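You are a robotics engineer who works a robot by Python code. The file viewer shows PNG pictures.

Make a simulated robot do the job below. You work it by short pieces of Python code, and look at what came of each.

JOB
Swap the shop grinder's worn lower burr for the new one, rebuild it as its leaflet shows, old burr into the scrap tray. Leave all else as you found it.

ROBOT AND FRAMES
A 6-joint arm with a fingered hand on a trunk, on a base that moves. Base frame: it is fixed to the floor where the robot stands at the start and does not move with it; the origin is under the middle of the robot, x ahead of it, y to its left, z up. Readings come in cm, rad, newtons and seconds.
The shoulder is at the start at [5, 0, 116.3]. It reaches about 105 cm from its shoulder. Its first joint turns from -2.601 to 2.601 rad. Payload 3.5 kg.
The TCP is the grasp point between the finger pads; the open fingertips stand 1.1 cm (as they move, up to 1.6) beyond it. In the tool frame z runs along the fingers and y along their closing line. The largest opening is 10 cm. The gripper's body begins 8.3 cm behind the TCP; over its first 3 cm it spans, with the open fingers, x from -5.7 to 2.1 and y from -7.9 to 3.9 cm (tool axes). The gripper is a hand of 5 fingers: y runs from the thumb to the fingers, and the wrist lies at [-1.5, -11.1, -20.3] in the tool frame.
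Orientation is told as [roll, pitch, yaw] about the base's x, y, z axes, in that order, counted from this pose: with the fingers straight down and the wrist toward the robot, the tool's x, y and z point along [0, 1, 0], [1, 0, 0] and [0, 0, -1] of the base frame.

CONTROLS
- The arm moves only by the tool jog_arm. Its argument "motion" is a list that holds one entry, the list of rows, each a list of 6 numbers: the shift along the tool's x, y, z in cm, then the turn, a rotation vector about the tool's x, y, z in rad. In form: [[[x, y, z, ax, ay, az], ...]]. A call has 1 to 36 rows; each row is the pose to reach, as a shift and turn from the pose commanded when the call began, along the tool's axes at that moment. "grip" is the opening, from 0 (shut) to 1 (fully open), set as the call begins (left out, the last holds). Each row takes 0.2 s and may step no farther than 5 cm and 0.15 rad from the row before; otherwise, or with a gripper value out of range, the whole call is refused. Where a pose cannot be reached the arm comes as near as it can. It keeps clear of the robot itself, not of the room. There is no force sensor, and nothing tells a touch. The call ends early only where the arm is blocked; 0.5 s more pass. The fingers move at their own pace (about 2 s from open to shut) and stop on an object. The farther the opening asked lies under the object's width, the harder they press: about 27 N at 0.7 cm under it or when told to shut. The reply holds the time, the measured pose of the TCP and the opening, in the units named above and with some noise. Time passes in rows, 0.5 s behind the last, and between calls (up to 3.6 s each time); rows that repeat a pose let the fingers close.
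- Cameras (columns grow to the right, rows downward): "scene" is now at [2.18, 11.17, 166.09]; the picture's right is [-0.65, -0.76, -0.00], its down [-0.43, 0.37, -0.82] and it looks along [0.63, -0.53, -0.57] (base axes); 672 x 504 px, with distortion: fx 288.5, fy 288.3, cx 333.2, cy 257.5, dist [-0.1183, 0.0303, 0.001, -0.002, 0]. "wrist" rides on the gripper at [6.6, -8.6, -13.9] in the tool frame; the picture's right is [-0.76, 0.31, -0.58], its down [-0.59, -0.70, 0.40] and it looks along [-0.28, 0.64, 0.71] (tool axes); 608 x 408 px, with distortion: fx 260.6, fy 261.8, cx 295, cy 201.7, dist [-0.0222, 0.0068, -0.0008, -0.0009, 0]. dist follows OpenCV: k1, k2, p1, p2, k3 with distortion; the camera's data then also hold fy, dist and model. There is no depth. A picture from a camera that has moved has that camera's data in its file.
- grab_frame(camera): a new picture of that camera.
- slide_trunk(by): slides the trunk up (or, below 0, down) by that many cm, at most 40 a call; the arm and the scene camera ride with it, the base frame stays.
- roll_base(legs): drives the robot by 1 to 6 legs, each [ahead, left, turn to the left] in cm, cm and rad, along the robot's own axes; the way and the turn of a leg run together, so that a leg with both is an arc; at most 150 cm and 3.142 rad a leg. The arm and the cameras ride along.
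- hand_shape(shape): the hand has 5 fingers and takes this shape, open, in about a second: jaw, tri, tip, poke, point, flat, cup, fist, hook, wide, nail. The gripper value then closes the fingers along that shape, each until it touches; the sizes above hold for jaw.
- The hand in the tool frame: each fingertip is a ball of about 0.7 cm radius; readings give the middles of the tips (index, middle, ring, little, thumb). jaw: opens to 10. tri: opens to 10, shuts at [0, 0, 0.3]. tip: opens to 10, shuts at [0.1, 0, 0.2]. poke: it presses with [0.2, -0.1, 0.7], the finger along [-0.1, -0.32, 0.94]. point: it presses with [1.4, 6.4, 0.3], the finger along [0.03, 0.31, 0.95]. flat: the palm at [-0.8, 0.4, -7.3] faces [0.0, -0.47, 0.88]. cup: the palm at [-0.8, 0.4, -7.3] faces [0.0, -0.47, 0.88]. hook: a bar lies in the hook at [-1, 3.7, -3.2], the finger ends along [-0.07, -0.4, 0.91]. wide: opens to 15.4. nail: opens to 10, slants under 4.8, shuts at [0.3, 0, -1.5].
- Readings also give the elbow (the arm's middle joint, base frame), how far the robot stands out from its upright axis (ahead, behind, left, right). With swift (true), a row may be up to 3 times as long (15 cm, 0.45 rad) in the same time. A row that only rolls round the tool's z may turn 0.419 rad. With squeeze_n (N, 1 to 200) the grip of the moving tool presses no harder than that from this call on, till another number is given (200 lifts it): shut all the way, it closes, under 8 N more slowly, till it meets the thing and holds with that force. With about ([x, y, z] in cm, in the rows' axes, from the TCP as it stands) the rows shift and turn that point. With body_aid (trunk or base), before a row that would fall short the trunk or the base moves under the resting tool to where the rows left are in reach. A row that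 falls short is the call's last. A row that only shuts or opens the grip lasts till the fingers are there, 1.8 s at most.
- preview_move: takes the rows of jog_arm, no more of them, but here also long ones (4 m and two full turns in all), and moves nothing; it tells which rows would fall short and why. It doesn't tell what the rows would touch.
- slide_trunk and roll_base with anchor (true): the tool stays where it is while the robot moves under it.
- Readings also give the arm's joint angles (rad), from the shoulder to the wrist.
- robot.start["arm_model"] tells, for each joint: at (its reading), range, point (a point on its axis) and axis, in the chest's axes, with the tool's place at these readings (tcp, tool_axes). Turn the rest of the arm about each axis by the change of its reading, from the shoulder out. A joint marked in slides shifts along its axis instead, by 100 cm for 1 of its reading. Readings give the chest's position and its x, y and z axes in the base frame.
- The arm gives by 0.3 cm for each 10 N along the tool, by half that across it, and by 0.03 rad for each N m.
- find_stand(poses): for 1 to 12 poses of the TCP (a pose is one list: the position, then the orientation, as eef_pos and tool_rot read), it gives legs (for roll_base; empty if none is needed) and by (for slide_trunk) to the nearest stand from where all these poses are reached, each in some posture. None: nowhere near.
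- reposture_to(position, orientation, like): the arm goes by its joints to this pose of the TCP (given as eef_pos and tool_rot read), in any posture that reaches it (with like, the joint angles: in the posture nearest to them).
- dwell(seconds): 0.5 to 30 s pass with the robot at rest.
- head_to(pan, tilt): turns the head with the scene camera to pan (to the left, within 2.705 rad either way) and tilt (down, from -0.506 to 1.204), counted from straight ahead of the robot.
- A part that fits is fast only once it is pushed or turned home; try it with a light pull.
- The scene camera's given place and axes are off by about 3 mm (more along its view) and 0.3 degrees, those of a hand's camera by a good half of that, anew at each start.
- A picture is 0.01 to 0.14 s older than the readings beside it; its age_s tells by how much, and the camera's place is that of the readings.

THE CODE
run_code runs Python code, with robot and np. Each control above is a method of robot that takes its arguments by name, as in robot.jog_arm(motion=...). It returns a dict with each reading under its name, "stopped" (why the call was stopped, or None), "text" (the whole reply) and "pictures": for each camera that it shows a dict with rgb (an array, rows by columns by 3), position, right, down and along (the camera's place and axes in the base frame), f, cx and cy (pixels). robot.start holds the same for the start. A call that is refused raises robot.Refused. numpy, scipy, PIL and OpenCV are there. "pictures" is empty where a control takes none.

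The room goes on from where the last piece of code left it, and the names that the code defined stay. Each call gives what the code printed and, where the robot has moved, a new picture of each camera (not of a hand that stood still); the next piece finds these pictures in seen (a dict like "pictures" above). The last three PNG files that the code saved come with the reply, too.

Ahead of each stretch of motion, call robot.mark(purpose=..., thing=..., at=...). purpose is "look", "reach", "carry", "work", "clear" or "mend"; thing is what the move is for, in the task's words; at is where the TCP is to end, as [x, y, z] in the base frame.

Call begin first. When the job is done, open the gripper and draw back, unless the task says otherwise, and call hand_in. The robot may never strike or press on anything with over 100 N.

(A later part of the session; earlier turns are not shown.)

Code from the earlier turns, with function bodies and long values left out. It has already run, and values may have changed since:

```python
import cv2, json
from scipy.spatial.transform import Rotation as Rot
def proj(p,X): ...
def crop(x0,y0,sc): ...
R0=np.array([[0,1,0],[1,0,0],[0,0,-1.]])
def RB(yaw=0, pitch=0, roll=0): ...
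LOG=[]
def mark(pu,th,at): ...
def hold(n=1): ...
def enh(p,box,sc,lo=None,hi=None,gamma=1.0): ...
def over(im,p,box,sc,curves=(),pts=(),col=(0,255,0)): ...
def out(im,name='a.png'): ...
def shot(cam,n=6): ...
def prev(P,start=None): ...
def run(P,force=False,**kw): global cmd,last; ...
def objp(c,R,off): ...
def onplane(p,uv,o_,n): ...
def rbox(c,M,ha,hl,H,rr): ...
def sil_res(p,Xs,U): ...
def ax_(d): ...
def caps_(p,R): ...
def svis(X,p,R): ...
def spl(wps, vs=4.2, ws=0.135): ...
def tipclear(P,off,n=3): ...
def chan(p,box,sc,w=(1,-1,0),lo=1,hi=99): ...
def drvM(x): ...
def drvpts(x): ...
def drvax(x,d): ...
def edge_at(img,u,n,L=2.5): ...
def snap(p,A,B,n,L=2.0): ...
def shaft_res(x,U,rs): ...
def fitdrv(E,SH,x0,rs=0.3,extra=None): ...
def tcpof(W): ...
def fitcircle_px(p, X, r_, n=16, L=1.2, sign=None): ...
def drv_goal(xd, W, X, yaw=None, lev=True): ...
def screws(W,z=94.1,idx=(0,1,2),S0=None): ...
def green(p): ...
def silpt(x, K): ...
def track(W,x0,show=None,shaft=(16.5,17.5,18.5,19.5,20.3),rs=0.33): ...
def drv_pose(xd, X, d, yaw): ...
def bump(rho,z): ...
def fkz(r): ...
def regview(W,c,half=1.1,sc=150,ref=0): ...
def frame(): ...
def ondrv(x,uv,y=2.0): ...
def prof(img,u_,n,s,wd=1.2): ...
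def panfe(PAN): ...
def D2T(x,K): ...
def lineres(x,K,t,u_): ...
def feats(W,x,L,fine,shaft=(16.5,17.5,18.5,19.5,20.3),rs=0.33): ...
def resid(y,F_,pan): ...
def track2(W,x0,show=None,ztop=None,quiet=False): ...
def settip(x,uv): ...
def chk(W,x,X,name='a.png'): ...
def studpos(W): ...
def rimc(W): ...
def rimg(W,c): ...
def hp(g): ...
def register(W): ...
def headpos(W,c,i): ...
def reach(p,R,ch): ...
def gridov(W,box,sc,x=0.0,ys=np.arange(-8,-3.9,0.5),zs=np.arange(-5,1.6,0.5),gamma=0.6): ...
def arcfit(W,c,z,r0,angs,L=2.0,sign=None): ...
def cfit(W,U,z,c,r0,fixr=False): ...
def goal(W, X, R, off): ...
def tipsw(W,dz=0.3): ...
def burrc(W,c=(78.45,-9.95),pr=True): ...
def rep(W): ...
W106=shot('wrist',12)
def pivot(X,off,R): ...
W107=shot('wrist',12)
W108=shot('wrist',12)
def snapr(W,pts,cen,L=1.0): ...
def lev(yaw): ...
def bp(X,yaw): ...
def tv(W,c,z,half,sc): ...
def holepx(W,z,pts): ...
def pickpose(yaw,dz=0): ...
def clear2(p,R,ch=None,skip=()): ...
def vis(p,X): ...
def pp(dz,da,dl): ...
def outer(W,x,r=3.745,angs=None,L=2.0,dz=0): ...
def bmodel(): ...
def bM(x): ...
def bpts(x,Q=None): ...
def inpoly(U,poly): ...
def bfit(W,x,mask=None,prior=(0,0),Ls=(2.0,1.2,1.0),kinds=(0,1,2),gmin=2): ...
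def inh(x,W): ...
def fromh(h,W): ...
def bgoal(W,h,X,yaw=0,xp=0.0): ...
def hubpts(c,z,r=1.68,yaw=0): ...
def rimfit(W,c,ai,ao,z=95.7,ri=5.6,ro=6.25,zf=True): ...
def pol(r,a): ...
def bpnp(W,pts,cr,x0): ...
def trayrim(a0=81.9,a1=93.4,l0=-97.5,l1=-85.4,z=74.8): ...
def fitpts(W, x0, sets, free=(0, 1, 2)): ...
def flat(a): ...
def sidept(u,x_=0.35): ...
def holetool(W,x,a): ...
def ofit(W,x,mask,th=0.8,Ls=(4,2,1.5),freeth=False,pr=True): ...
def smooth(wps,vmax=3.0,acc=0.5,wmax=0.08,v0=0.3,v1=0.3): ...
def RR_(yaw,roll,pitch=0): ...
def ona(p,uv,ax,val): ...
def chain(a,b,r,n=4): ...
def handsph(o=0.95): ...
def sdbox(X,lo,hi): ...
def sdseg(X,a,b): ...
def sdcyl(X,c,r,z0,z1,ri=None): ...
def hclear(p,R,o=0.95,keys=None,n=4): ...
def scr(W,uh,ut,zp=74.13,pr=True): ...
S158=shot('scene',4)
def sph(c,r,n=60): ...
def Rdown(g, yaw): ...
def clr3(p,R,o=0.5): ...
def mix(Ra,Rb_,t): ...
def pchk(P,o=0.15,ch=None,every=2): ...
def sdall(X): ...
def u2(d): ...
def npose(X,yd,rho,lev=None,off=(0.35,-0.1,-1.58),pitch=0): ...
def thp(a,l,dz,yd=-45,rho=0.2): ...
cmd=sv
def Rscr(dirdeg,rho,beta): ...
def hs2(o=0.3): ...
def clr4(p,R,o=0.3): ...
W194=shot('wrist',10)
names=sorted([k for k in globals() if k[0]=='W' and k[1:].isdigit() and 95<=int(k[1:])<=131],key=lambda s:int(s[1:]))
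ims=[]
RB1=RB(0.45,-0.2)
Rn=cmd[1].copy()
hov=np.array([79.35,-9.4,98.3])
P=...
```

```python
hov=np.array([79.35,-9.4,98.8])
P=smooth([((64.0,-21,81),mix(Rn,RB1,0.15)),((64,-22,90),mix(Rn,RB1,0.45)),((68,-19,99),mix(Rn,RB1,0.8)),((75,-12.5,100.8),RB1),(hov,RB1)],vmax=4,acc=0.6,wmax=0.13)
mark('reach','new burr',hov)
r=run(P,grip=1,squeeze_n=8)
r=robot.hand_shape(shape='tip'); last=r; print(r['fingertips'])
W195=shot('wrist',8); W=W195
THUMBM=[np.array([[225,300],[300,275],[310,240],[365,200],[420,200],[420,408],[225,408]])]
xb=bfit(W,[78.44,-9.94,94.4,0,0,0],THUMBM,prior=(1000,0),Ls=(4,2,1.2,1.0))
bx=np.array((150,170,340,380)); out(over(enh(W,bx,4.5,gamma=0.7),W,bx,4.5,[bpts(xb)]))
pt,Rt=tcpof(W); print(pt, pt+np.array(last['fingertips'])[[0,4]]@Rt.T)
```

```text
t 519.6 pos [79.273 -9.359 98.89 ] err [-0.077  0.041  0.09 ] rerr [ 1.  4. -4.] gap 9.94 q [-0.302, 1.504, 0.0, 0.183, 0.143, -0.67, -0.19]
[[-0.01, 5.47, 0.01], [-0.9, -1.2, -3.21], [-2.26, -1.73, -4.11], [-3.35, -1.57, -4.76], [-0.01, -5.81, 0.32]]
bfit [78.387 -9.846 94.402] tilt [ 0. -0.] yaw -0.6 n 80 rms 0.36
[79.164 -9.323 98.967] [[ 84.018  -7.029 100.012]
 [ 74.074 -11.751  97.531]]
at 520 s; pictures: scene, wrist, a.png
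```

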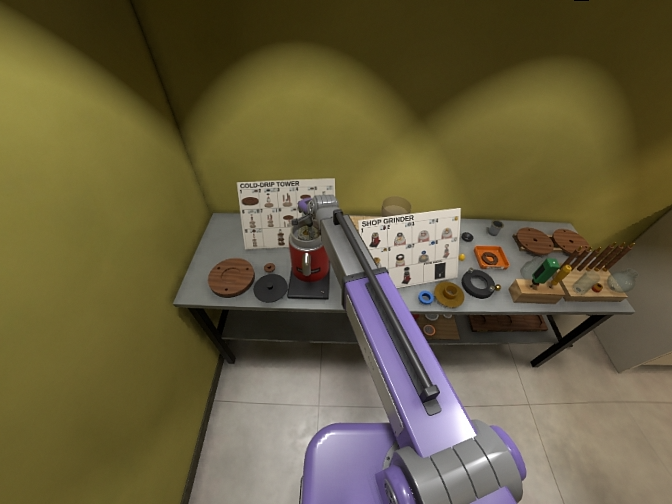

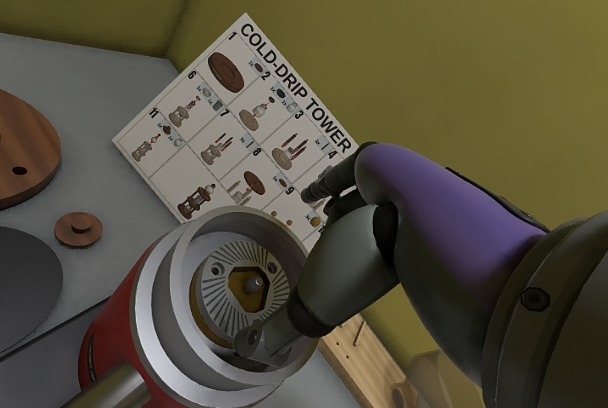

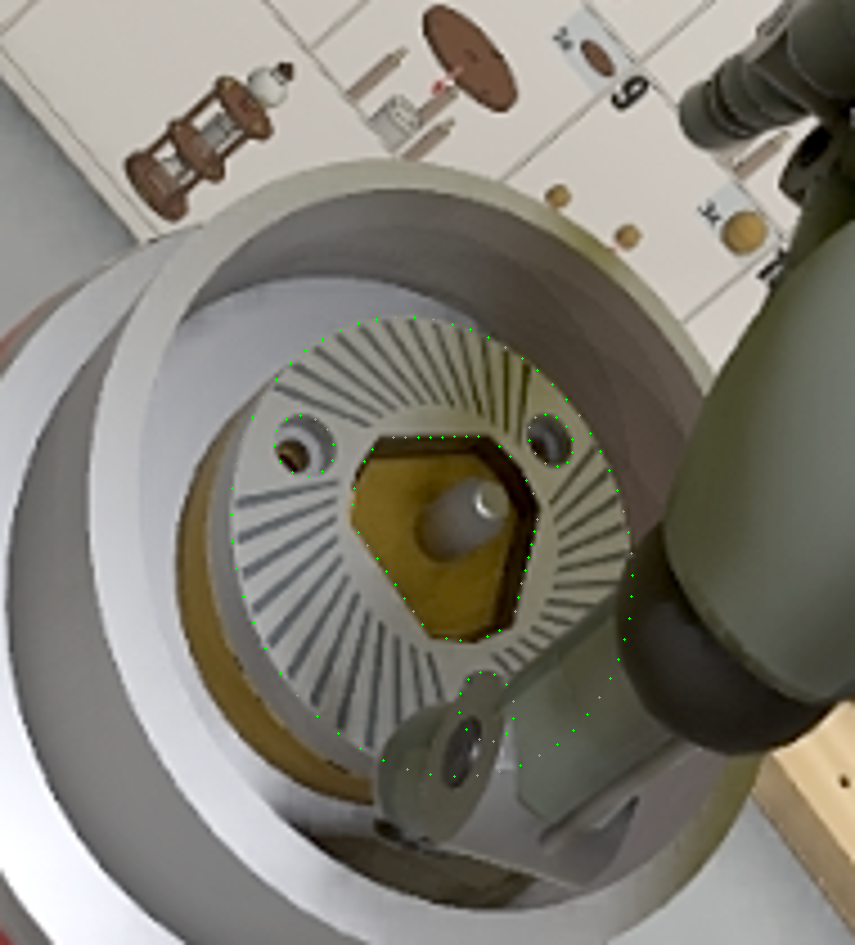

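```python
uy=np.array([np.cos(0.45),np.sin(0.45),0]); Cb=np.array([xb[0],xb[1],94.4])
p,R=goal(W195,Cb+0.95*uy+[0,0,1.55],RB1,[0,0,0]); print(p)
P=smooth([(p,R)],vmax=1.0,acc=0.25,v1=0.2)+[(p+0.12*uy,R)]
r=run(P); print(r['fingertips'])
r=run(hold(5),grip=0.5,squeeze_n=8); print(r['fingertips'])
W196=shot('wrist',8); W=W196
bx=np.array((220,165,340,355)); out(np.hstack([enh(k,bx,4.2,gamma=0.7) for k in (W106,W196)]))
xb2=bfit(W,xb,THUMBM,prior=(1000,0),Ls=(3,2,1.2,1.0)); pt,Rt=tcpof(W); T=pt+np.array(last['fingertips'])[[0,4]]@Rt.T; print(pt-xb2[:3],np.linalg.norm(T[:,:2]-xb2[:2],axis=1),T[:,2]-xb2[2])
```

```text
[79.428 -9.51  95.783]
t 521.9 pos [79.522 -9.494 95.91 ] err [-0.014 -0.036  0.127] rerr [-4.  2. -2.] gap 9.94 q [-0.298, 1.459, 0.0, 0.188, 0.166, -0.623, -0.223]
[[-0.01, 5.47, 0.01], [-0.9, -1.2, -3.21], [-2.26, -1.73, -4.11], [-3.35, -1.57, -4.76], [-0.01, -5.81, 0.32]]
t 523.9 pos [79.065 -9.817 95.82 ] err [-0.472 -0.36   0.037] rerr [-9. 10. -3.] gap 4.57 q [-0.298, 1.459, 0.0, 0.187, 0.162, -0.63, -0.222]
[[0.15, 1.39, 0.14], [-0.88, -1.56, -4.31], [-2.37, -2.02, -4.96], [-3.11, -1.74, -5.9], [0.08, -5.04, 0.48]]
bfit [78.609 -9.995 94.357] tilt [ 0. -0.] yaw 0.4 n 74 rms 0.4
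[0.596 0.176 1.537] [2.004 4.246] [1.662 0.112]
at 524 s; pictures: scene, wrist, a.png
```

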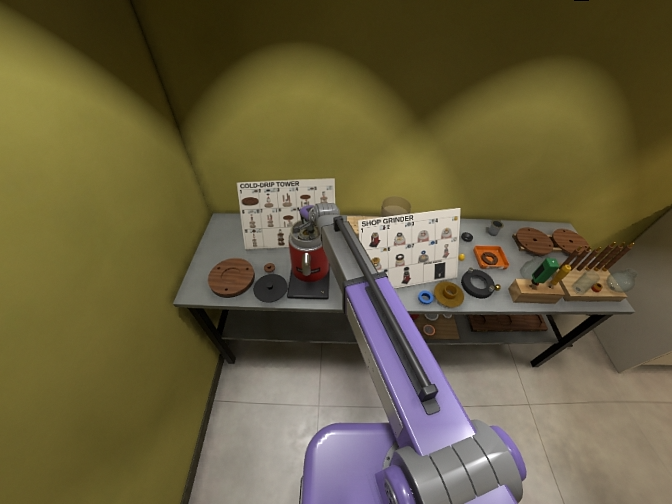

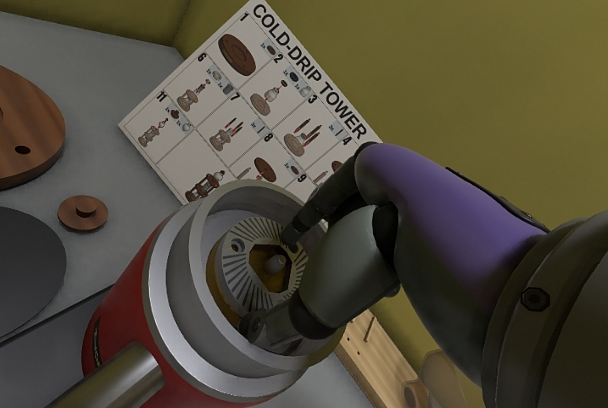

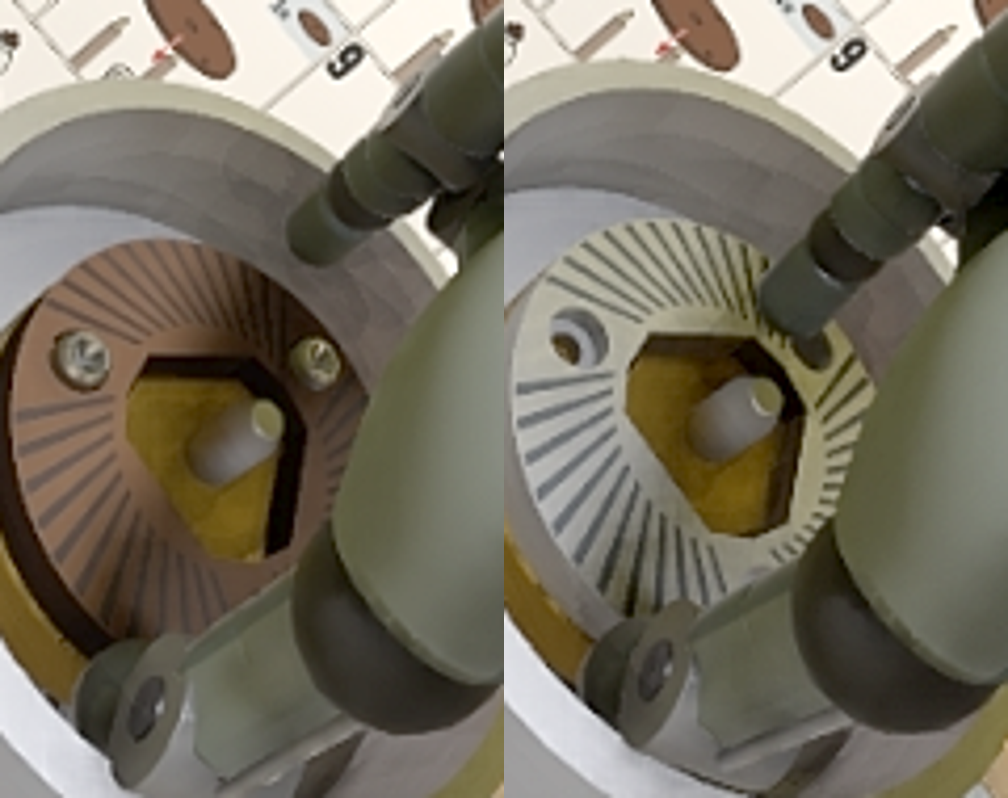

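```python
r=run(hold(3),grip=0.77,squeeze_n=5); print(r['fingertips'])
W197=shot('wrist',8); W=W197
out(np.hstack([enh(k,bx,4.2,gamma=0.7) for k in (W106,W197)]))
xb2=bfit(W,xb,THUMBM,prior=(1000,0),Ls=(3,2,1.2,1.0)); pt,Rt=tcpof(W); T=pt+np.array(last['fingertips'])[[0,4]]@Rt.T; print(pt-xb2[:3],np.linalg.norm(T[:,:2]-xb2[:2],axis=1),T[:,2]-xb2[2])
```

```text
t 525.6 pos [79.302 -9.632 95.82 ] err [-0.234 -0.175  0.037] rerr [-10.  12.  -3.] gap 8.19 q [-0.298, 1.461, 0.0, 0.188, 0.162, -0.634, -0.222]
[[0.0, 4.57, 0.16], [-0.81, -1.28, -3.18], [-2.3, -1.77, -4.11], [-3.23, -1.67, -4.91], [0.01, -5.18, 0.31]]
bfit [78.746 -9.811 94.287] tilt [-0.  0.] yaw 0.2 n 75 rms 0.33
[0.495 0.238 1.822] [5.066 4.477] [2.534 0.532]
at 526 s; pictures: scene, wrist, a.png
```

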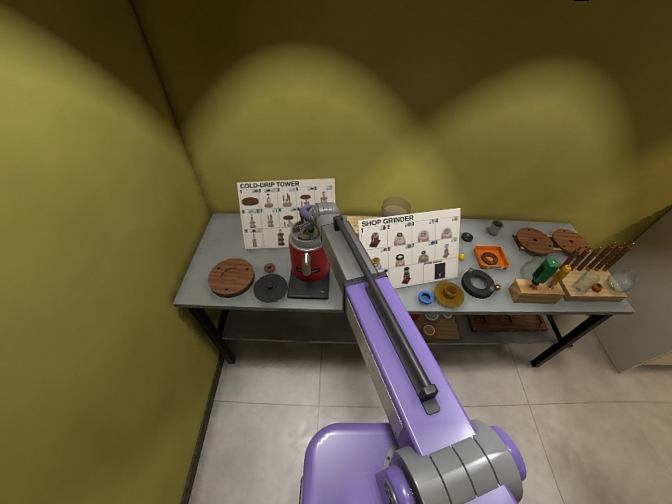

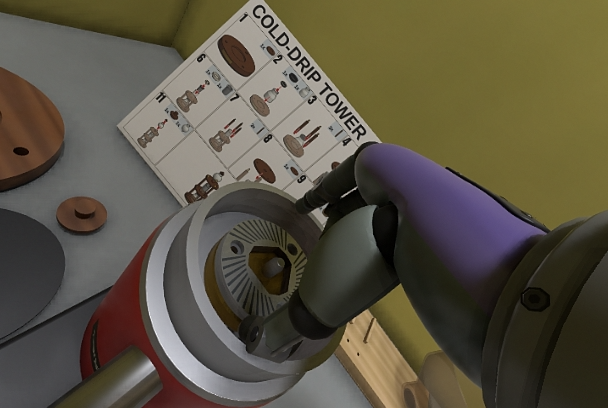

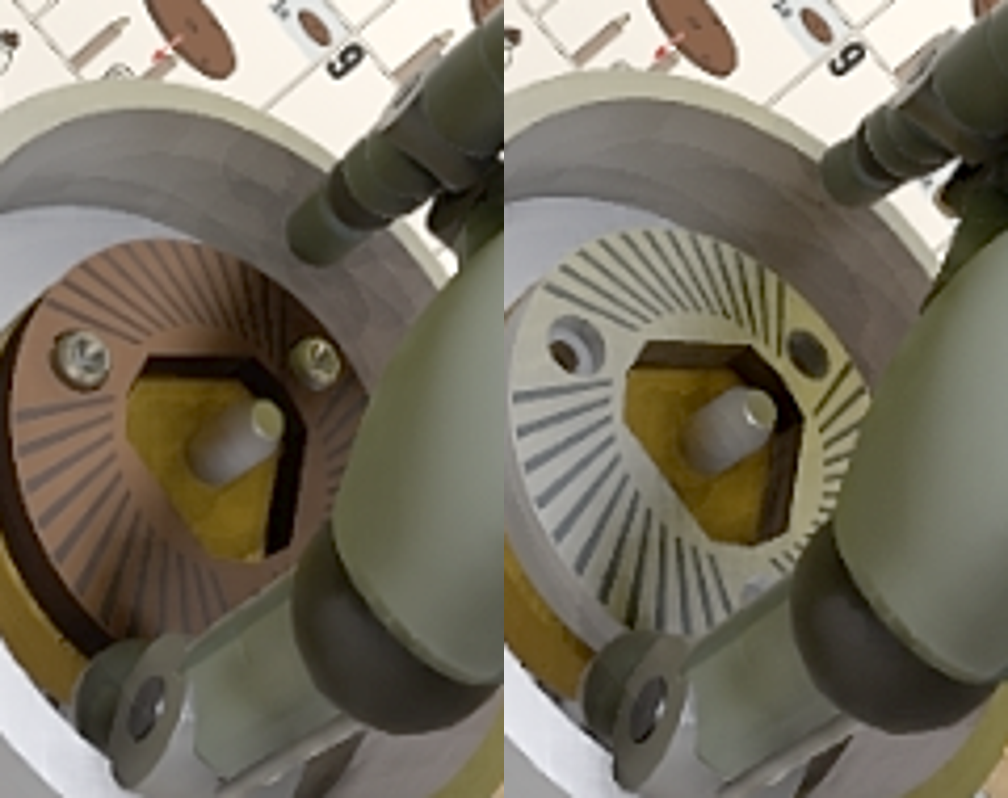

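```python
S197=shot('scene',6)
def shiftof(a,b,bx):
    A=cv2.cvtColor(a['rgb'][bx[1]:bx[3],bx[0]:bx[2]].astype(np.float32),cv2.COLOR_RGB2GRAY); B=cv2.cvtColor(b['rgb'][bx[1]:bx[3],bx[0]:bx[2]].astype(np.float32),cv2.COLOR_RGB2GRAY)
    M=np.eye(2,3,dtype=np.float32); cc,M=cv2.findTransformECC(A,B,M,cv2.MOTION_TRANSLATION,(3,100,1e-6)); return M[:,2].round(2),round(cc,3)
print('grinder',shiftof(S158,S197,(285,240,318,272)),'disc',shiftof(S158,S197,(205,255,262,300)),'leaflet',shiftof(S158,S197,(236,180,285,250)))
r=run(hold(3),grip=0.72); print(r['fingertips'])
W198=shot('wrist',8); W=W198
out(np.hstack([enh(k,bx,4.2,gamma=0.7) for k in (W106,W198)]))
xb2=bfit(W,xb,THUMBM,prior=(1000,20),Ls=(3,2,1.2,1.0)); pt,Rt=tcpof(W); T=pt+np.array(last['fingertips'])[[0,4]]@Rt.T; print(pt-xb2[:3],np.linalg.norm(T[:,:2]-xb2[:2],axis=1),T[:,2]-xb2[2])
```

```text
grinder (array([-0.1 , -0.06], dtype=float32), 0.988) disc (array([-0.11,  0.04], dtype=float32), 0.997) leaflet (array([-0.09,  0.08], dtype=float32), 0.998)
t 529.6 pos [78.913 -9.727 95.88 ] err [-0.623 -0.269  0.097] rerr [-11.  18.  -0.] gap 7.58 q [-0.298, 1.463, 0.0, 0.187, 0.159, -0.642, -0.218]
[[0.0, 4.57, 0.16], [-0.81, -1.28, -3.18], [-2.36, -1.62, -4.08], [-3.24, -1.53, -4.87], [-0.05, -4.71, 0.25]]
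bfit [78.837 -9.916 94.005] tilt [-0.  0.] yaw 0.1 n 78 rms 0.94
[0.069 0.068 1.87 ] [4.614 4.494] [2.545 0.767]
at 530 s; pictures: scene, wrist, a.png
```

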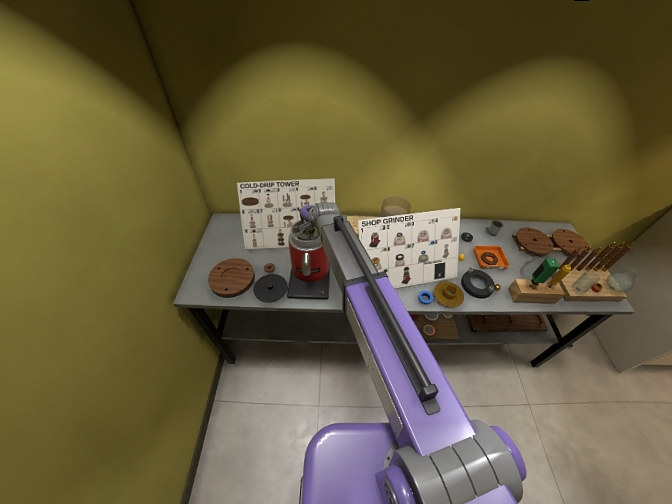

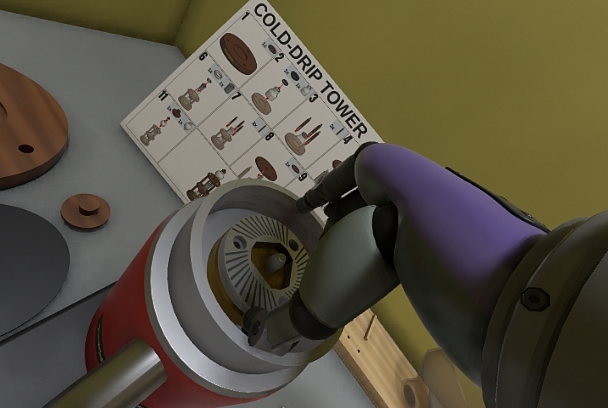

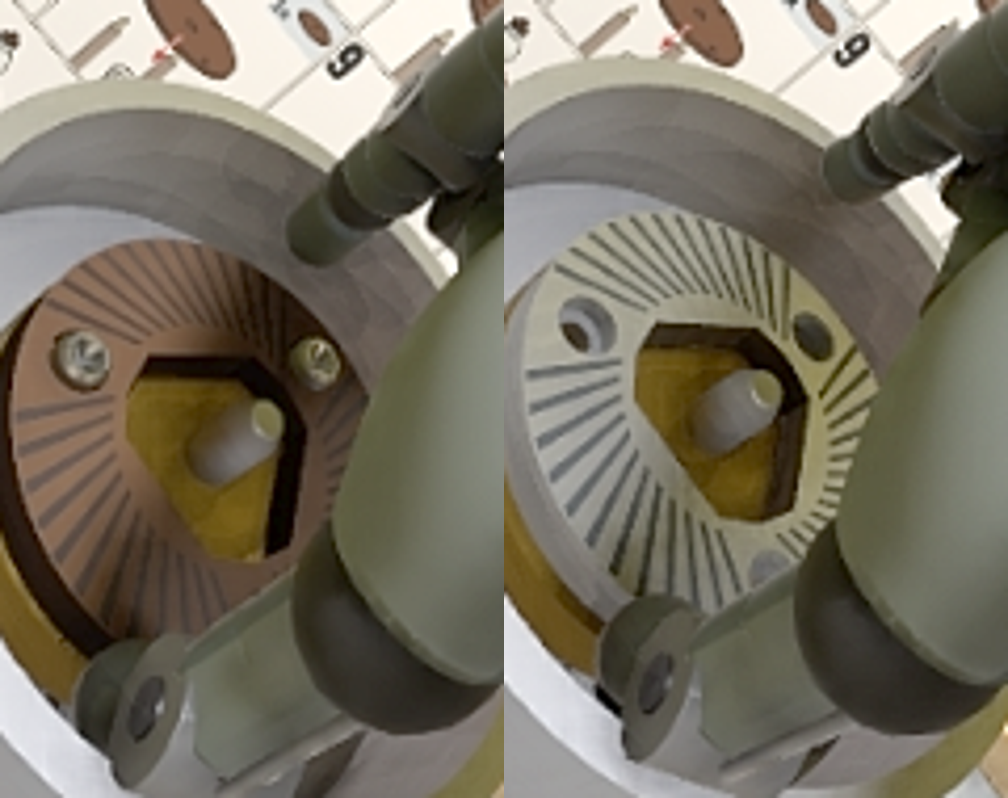

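```python
r=run(hold(2),grip=1.0); print(r['fingertips'][0],r['fingertips'][4])
W=shot('wrist',8); xb=bfit(W,[78.44,-9.94,94.4,0,0,0],THUMBM,prior=(0,0),Ls=(4,3,2,1.2,1.0)); pt,Rt=tcpof(W); print(pt-xb[:3])
r=run(hold(3),grip=0.76,squeeze_n=3); print(r['fingertips'])
W199=shot('wrist',8); W=W199
out(np.hstack([enh(k,bx,4.2,gamma=0.7) for k in (W106,W199)]))
xb2=bfit(W,xb,THUMBM,prior=(0,0),Ls=(4,3,2,1.2,1.0)); pt,Rt=tcpof(W); T=pt+np.array(last['fingertips'])[[0,4]]@Rt.T; print(pt-xb2[:3],np.linalg.norm(T[:,:2]-xb2[:2],axis=1),T[:,2]-xb2[2])
```

```text
t 531.4 pos [79.566 -9.606 95.81 ] err [ 0.029 -0.149  0.027] rerr [-5.  3. -4.] gap 9.96 q [-0.298, 1.459, 0.0, 0.188, 0.164, -0.621, -0.222]
[0.06, 5.49, -0.1] [-0.13, -5.66, 0.31]
bfit [78.552 -9.997 94.38 ] tilt [ 0.3 -0.5] yaw 1.9 n 76 rms 0.39
[0.984 0.398 1.66 ]
t 536.9 pos [79.527 -9.618 95.78 ] err [-0.009 -0.16  -0.003] rerr [-5.  5. -4.] gap 9.62 q [-0.298, 1.459, 0.0, 0.188, 0.164, -0.623, -0.222]
[[0.0, 4.79, 0.06], [-0.76, -1.43, -4.01], [-2.34, -1.82, -4.76], [-3.19, -1.72, -5.64], [-0.07, -5.56, 0.25]]
bfit [78.495 -9.997 94.47 ] tilt [0.2 0.1] yaw 1.5 n 76 rms 0.32
[1.008 0.387 1.55 ] [5.786 4.332] [2.427 0.219]
at 538 s; pictures: scene, wrist, a.png
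```

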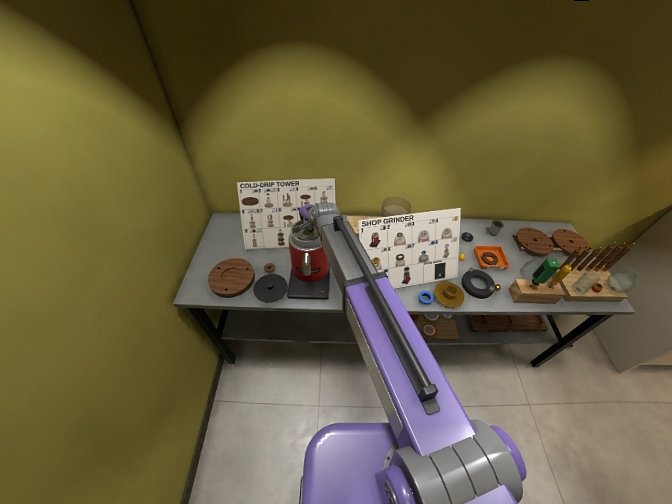

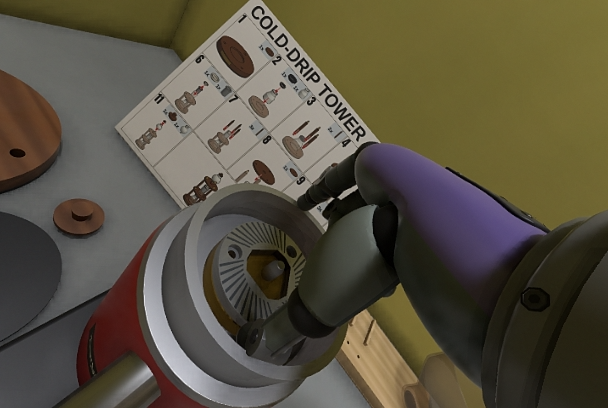

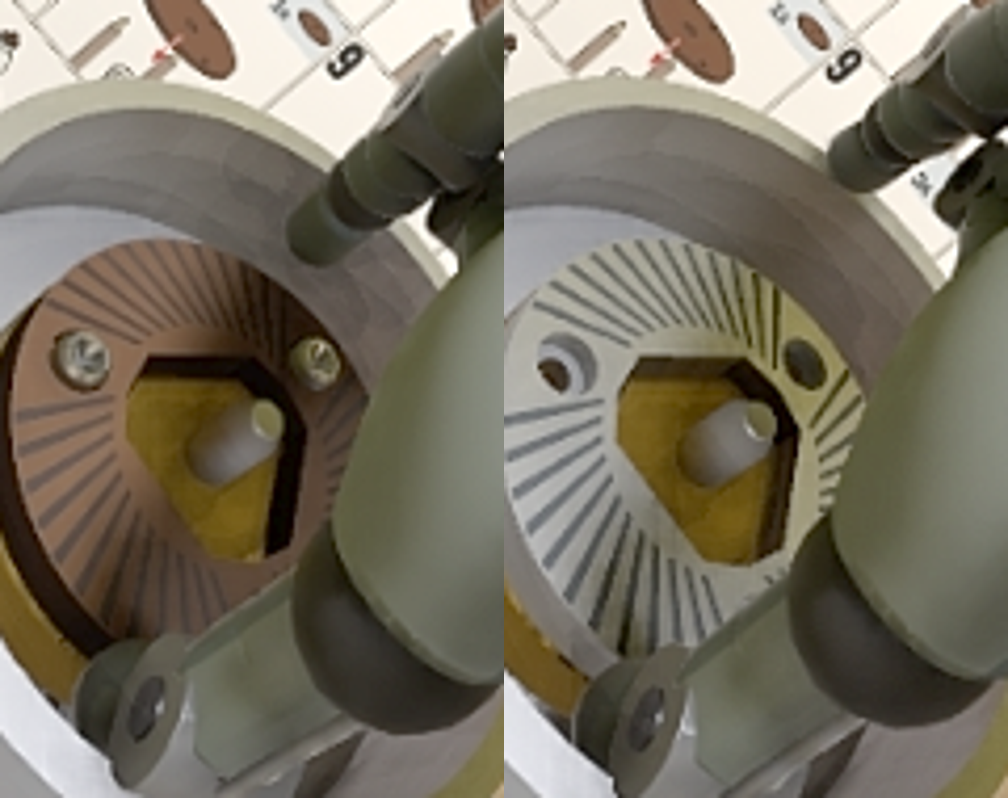

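```python
r=run(hold(2),grip=0.76,squeeze_n=8); print(r['fingertips'])
W200=shot('wrist',6); W=W200
out(np.hstack([enh(k,bx,4.2,gamma=0.7) for k in (W106,W200)]))
xb2=bfit(W,xb,THUMBM,prior=(0,0),Ls=(4,3,2,1.2,1.0)); pt,Rt=tcpof(W); T=pt+np.array(last['fingertips'])[[0,4]]@Rt.T; print(pt-xb2[:3],np.linalg.norm(T[:,:2]-xb2[:2],axis=1),T[:,2]-xb2[2])
```

```text
t 540.9 pos [79.376 -9.6   95.8  ] err [-0.16  -0.142  0.017] rerr [-5.  5. -4.] gap 8.27 q [-0.298, 1.459, 0.0, 0.188, 0.166, -0.625, -0.223]
[[0.07, 4.17, 0.34], [-0.87, -1.6, -4.68], [-2.29, -2.01, -5.32], [-3.23, -1.68, -6.06], [-0.04, -5.43, 0.22]]
bfit [ 78.513 -10.085  94.347] tilt [0.7 0.1] yaw 1.6 n 77 rms 0.3
[0.92  0.328 1.567] [5.127 4.314] [2.049 0.288]
at 541 s; pictures: scene, wrist, a.png
```

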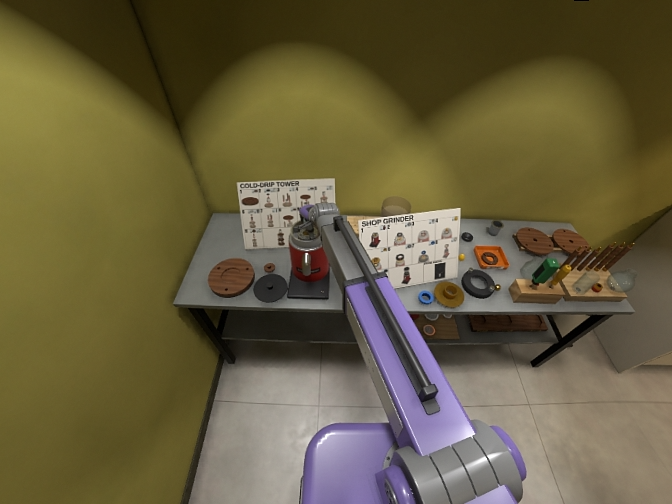

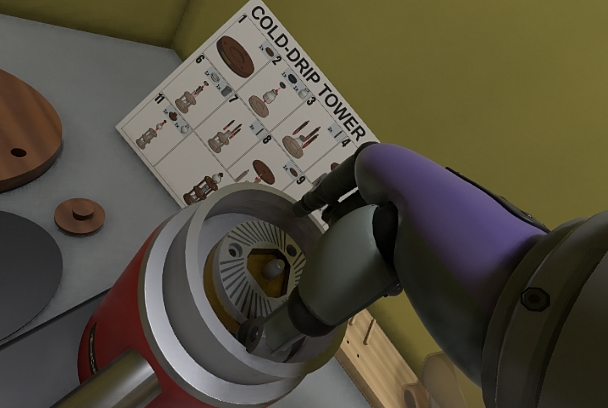

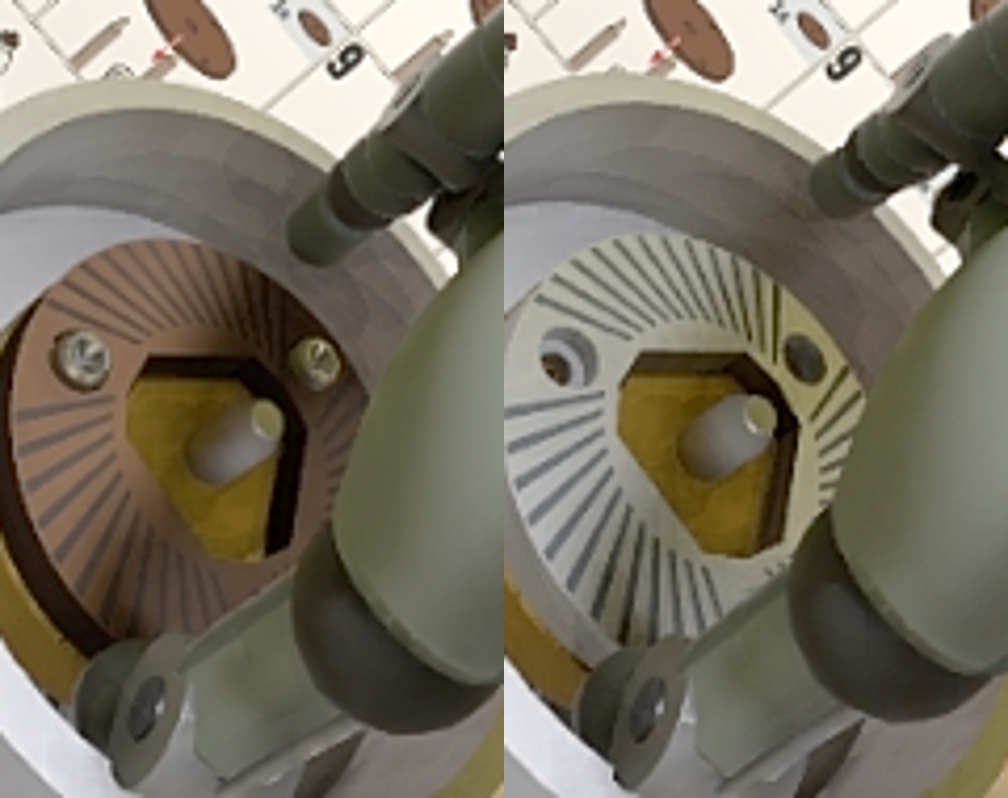

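```python
W201=shot('wrist',6); W=W201
out(np.hstack([enh(k,bx,4.2,gamma=0.7) for k in (W106,W200,W201)]))
```

```text
at 541 s; pictures: a.png
```

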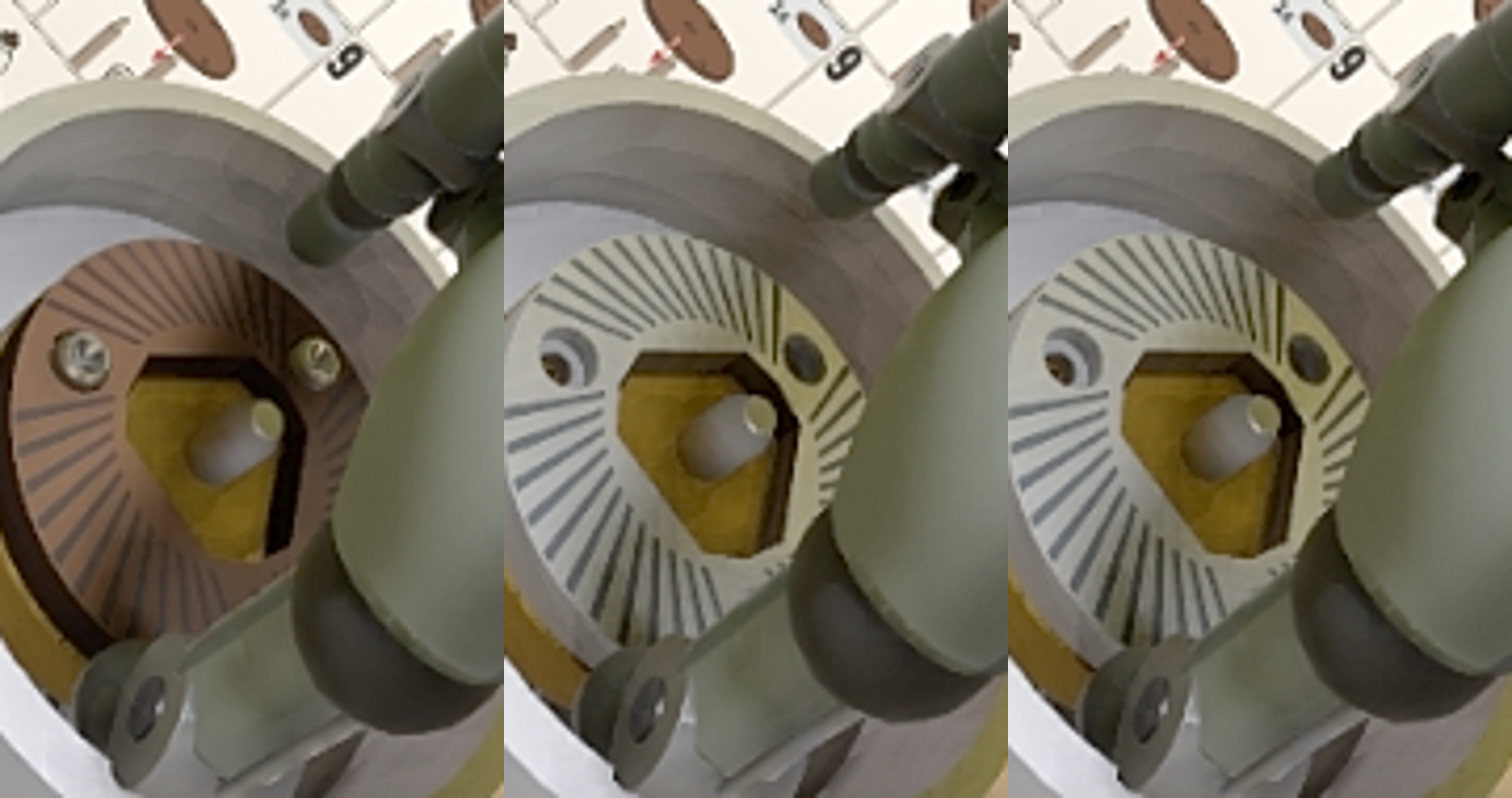

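```python
r=run(hold(2),grip=0.69,squeeze_n=8); print(r['fingertips'])
W202=shot('wrist',6); W=W202
out(np.hstack([enh(k,bx,4.2,gamma=0.7) for k in (W106,W202)]))
xb2=bfit(W,xb,THUMBM,prior=(0,0),Ls=(4,3,2,1.2,1.0)); pt,Rt=tcpof(W); T=pt+np.array(last['fingertips'])[[0,4]]@Rt.T; print(pt-xb2[:3],np.linalg.norm(T[:,:2]-xb2[:2],axis=1),T[:,2]-xb2[2])
```

```text
t 541.5 pos [79.366 -9.603 95.8  ] err [-0.17  -0.145  0.017] rerr [-5.  5. -4.] gap 8.2 q [-0.298, 1.459, 0.0, 0.188, 0.166, -0.625, -0.223]
[[0.07, 4.17, 0.34], [-0.81, -1.64, -4.89], [-2.32, -2.04, -5.46], [-3.18, -1.66, -6.2], [-0.04, -5.43, 0.22]]
bfit [ 78.523 -10.086  94.353] tilt [0.2 0.1] yaw 1.4 n 76 rms 0.31
[0.895 0.332 1.568] [5.106 4.334] [2.05 0.29]
at 542 s; pictures: scene, wrist, a.png
```

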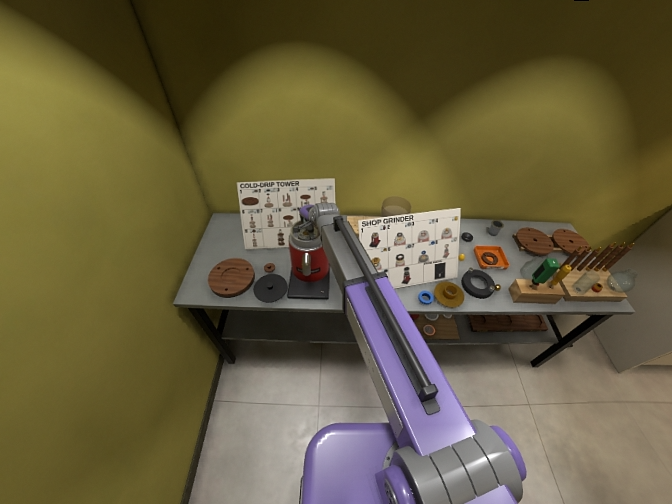

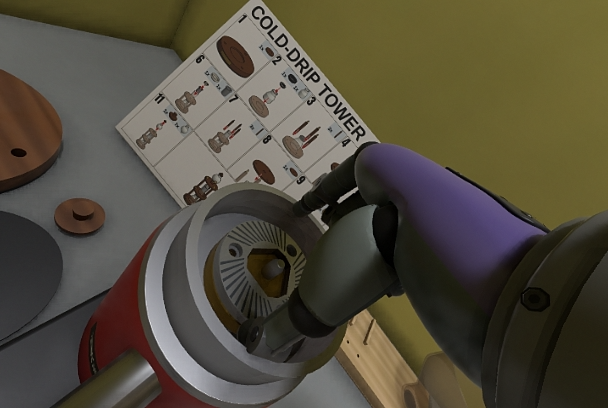

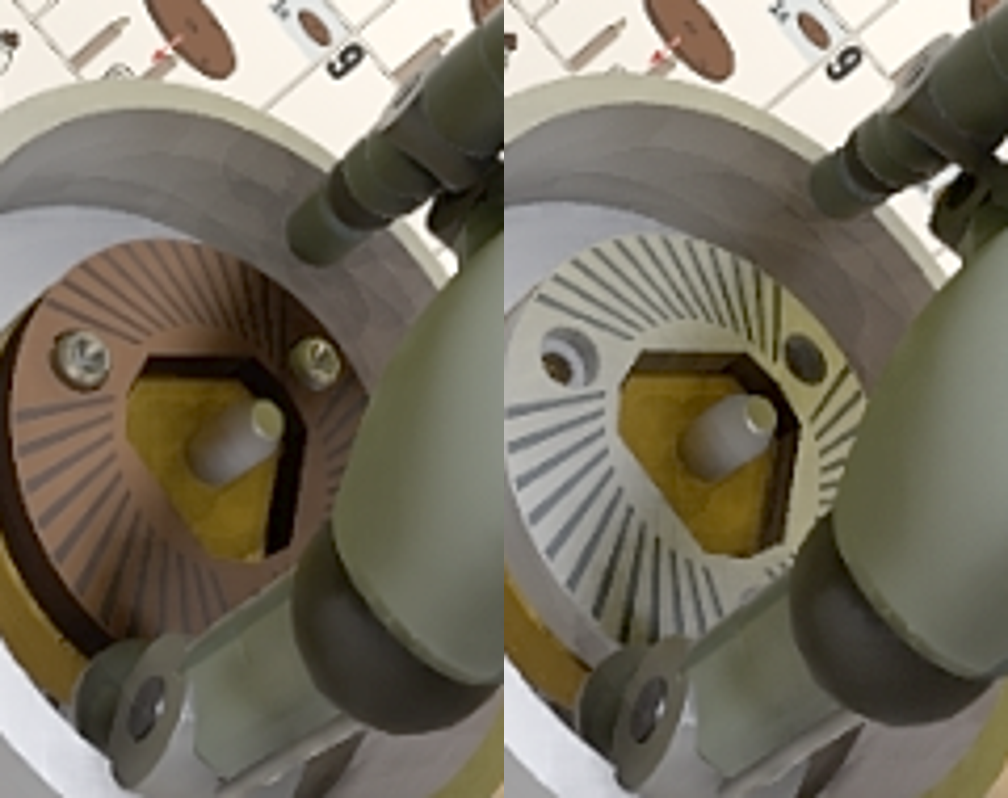

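```python
r=run(hold(2),grip=0.69,squeeze_n=14); print(r['fingertips'])
W203=shot('wrist',6); W=W203
out(np.hstack([enh(k,bx,4.2,gamma=0.7) for k in (W106,W203)]))
xb2=bfit(W,xb,THUMBM,prior=(0,0),Ls=(4,3,2,1.2,1.0)); pt,Rt=tcpof(W); T=pt+np.array(last['fingertips'])[[0,4]]@Rt.T; print(pt-xb2[:3],np.linalg.norm(T[:,:2]-xb2[:2],axis=1),T[:,2]-xb2[2])
```

```text
t 542.2 pos [79.237 -9.693 95.85 ] err [-0.3   -0.236  0.067] rerr [-8. 10. -4.] gap 7.73 q [-0.298, 1.461, 0.0, 0.188, 0.162, -0.63, -0.222]
[[0.13, 2.9, 0.34], [-0.81, -1.64, -4.89], [-2.3, -1.89, -5.39], [-3.18, -1.66, -6.2], [0.02, -5.2, 0.44]]
bfit [78.487 -9.917 94.435] tilt [0.4 0.3] yaw 0.8 n 78 rms 0.33
[0.735 0.258 1.536] [3.685 4.249] [1.752 0.117]
at 543 s; pictures: scene, wrist, a.png
```

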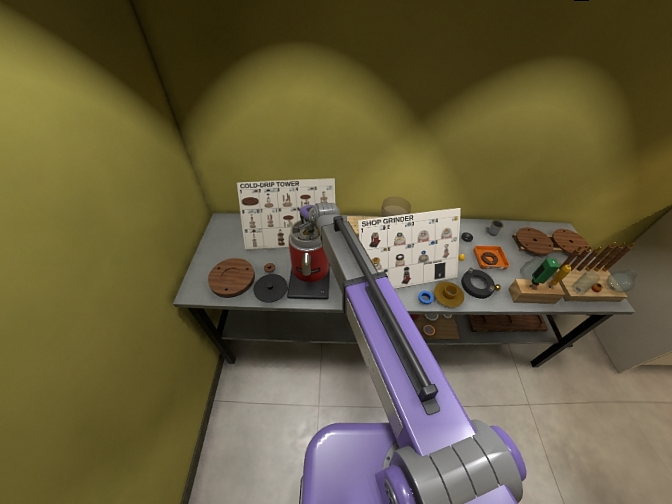

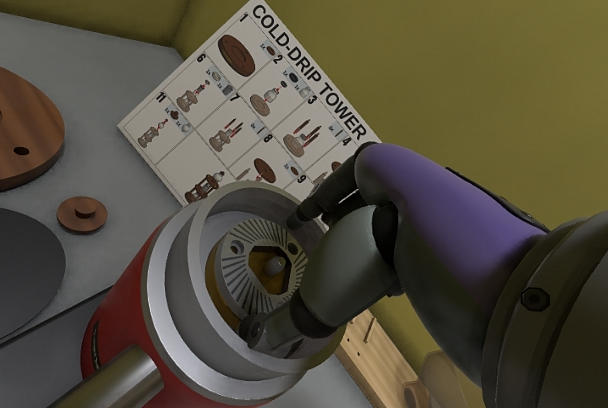

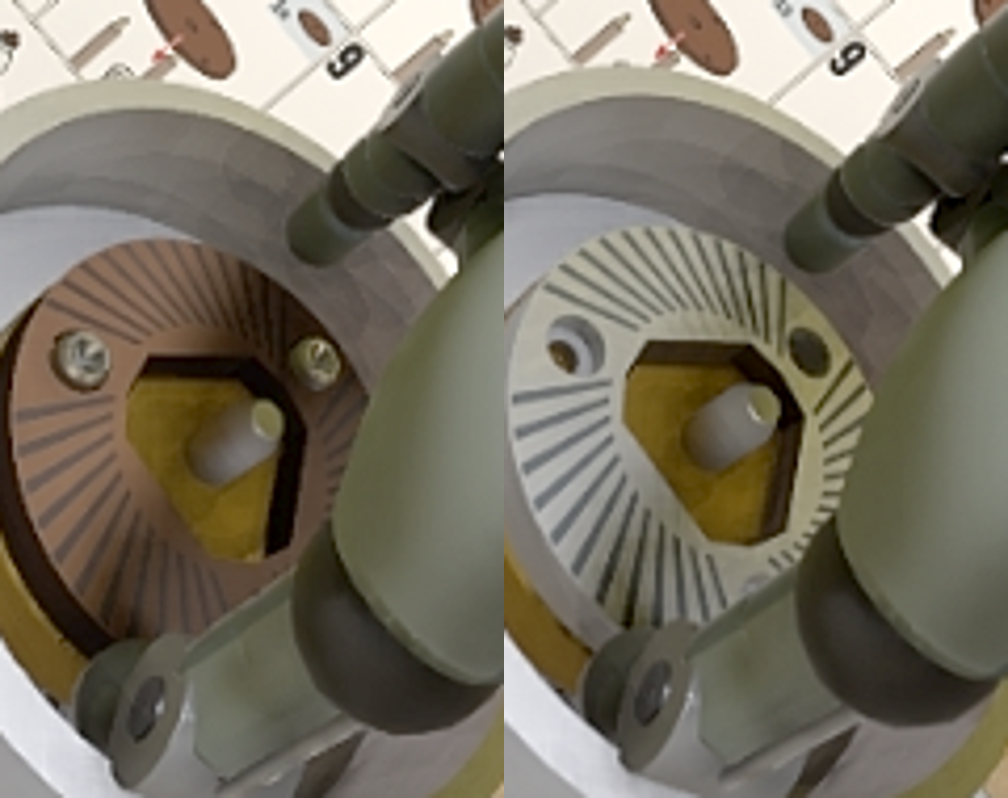

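```python
oT=np.array([0,-5.3,0.6]); Tc=cmd[0]+cmd[1]@oT
def thpiv(pitch,d): R=RB(0.45,pitch); return Tc+np.array(d)-R@oT,R
r=run([thpiv(-0.16,0.08*uy+[0,0,-0.1]),thpiv(-0.12,0.15*uy+[0,0,-0.2])],squeeze_n=11.5); print(r['fingertips'])
def bstate(nm):
    global xb2
    W=shot('wrist',6); globals()[nm]=W
    xb2=bfit(W,xb2,THUMBM,prior=(0,0),Ls=(4,3,2,1.2,1.0)); pt,Rt=tcpof(W); T=pt+np.array(last['fingertips'])[[0,4]]@Rt.T; print('tcp',pt-xb2[:3],'r',np.linalg.norm(T[:,:2]-xb2[:2],axis=1),'z',T[:,2]-xb2[2]); return W
W=bstate('W204'); out(np.hstack([enh(k,bx,4.2,gamma=0.7) for k in (W107,W204)]))
```

```text
t 545.9 pos [79.542 -9.634 95.39 ] err [-0.256 -0.265  0.247] rerr [-2.  6.  4.] gap 7.84 q [-0.3, 1.471, 0.0, 0.204, 0.136, -0.723, -0.195]
[[0.1, 3.22, 0.48], [-0.81, -1.64, -4.89], [-2.3, -1.89, -5.39], [-3.18, -1.66, -6.2], [-0.03, -5.26, 0.39]]
bfit [78.699 -9.959 94.273] tilt [-0.4 -0.3] yaw 0.4 n 79 rms 0.39
tcp [0.886 0.326 1.125] r [4.192 4.248] z [1.003 0.157]
at 547 s; pictures: scene, wrist, a.png
```

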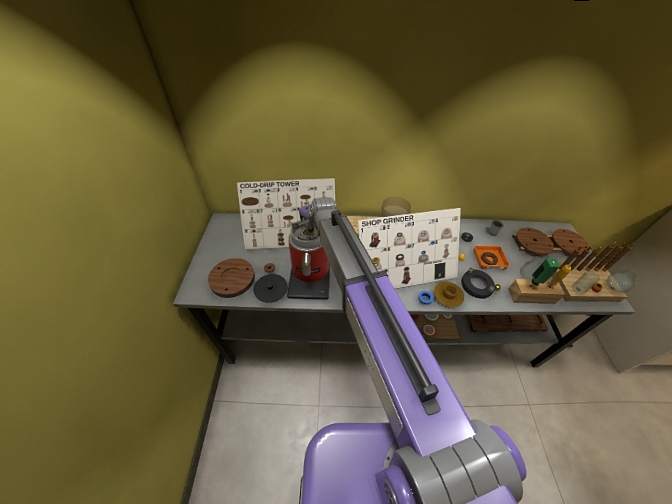

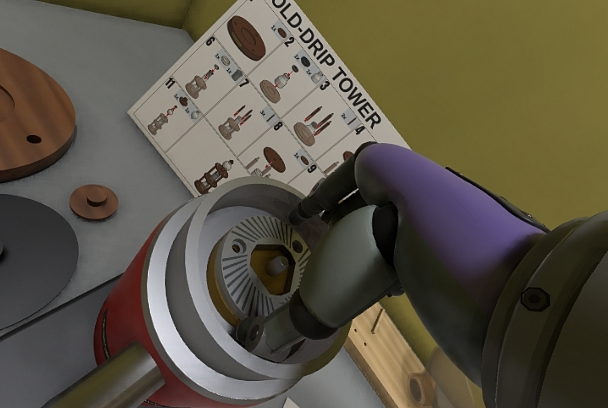

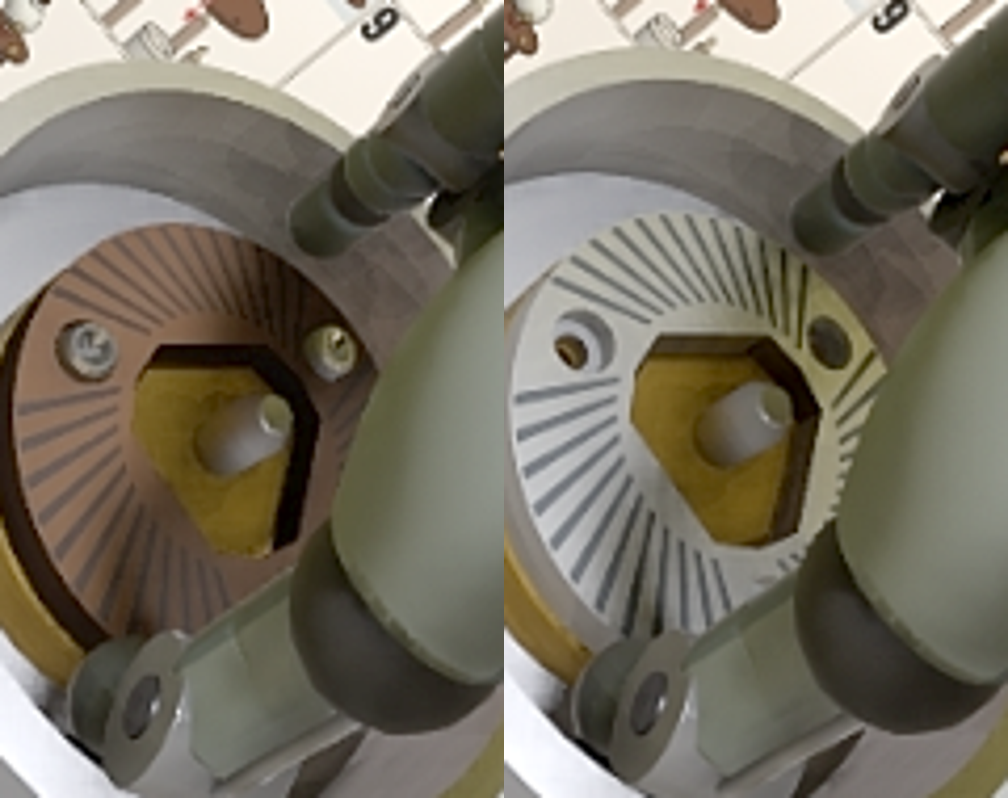

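```python
r=run([thpiv(-0.085,0.3*uy+[0,0,-0.3]),thpiv(-0.05,0.38*uy+[0,0,-0.4]),thpiv(-0.02,0.4*uy+[0,0,-0.5])]); print(r['fingertips'],cmd[0])
W=bstate('W205'); out(np.hstack([enh(k,bx,4.2,gamma=0.7) for k in (W108,W205)]))
```

```text
t 549.9 pos [79.672 -9.439 94.55 ] err [-0.438 -0.221  0.231] rerr [-5.  6.  3.] gap 7.77 q [-0.305, 1.482, 0.0, 0.227, 0.103, -0.831, -0.166]
[[0.03, 3.34, 0.39], [-0.81, -1.64, -4.89], [-2.3, -1.89, -5.39], [-3.18, -1.66, -6.2], [0.06, -5.38, 0.28]] [80.111 -9.218 94.319]
bfit [78.558 -9.81  94.209] tilt [-0.  -0.6] yaw 0.5 n 74 rms 0.37
tcp [1.14  0.496 0.402] r [4.585 4.136] z [0.037 0.081]
at 551 s; pictures: scene, wrist, a.png
```

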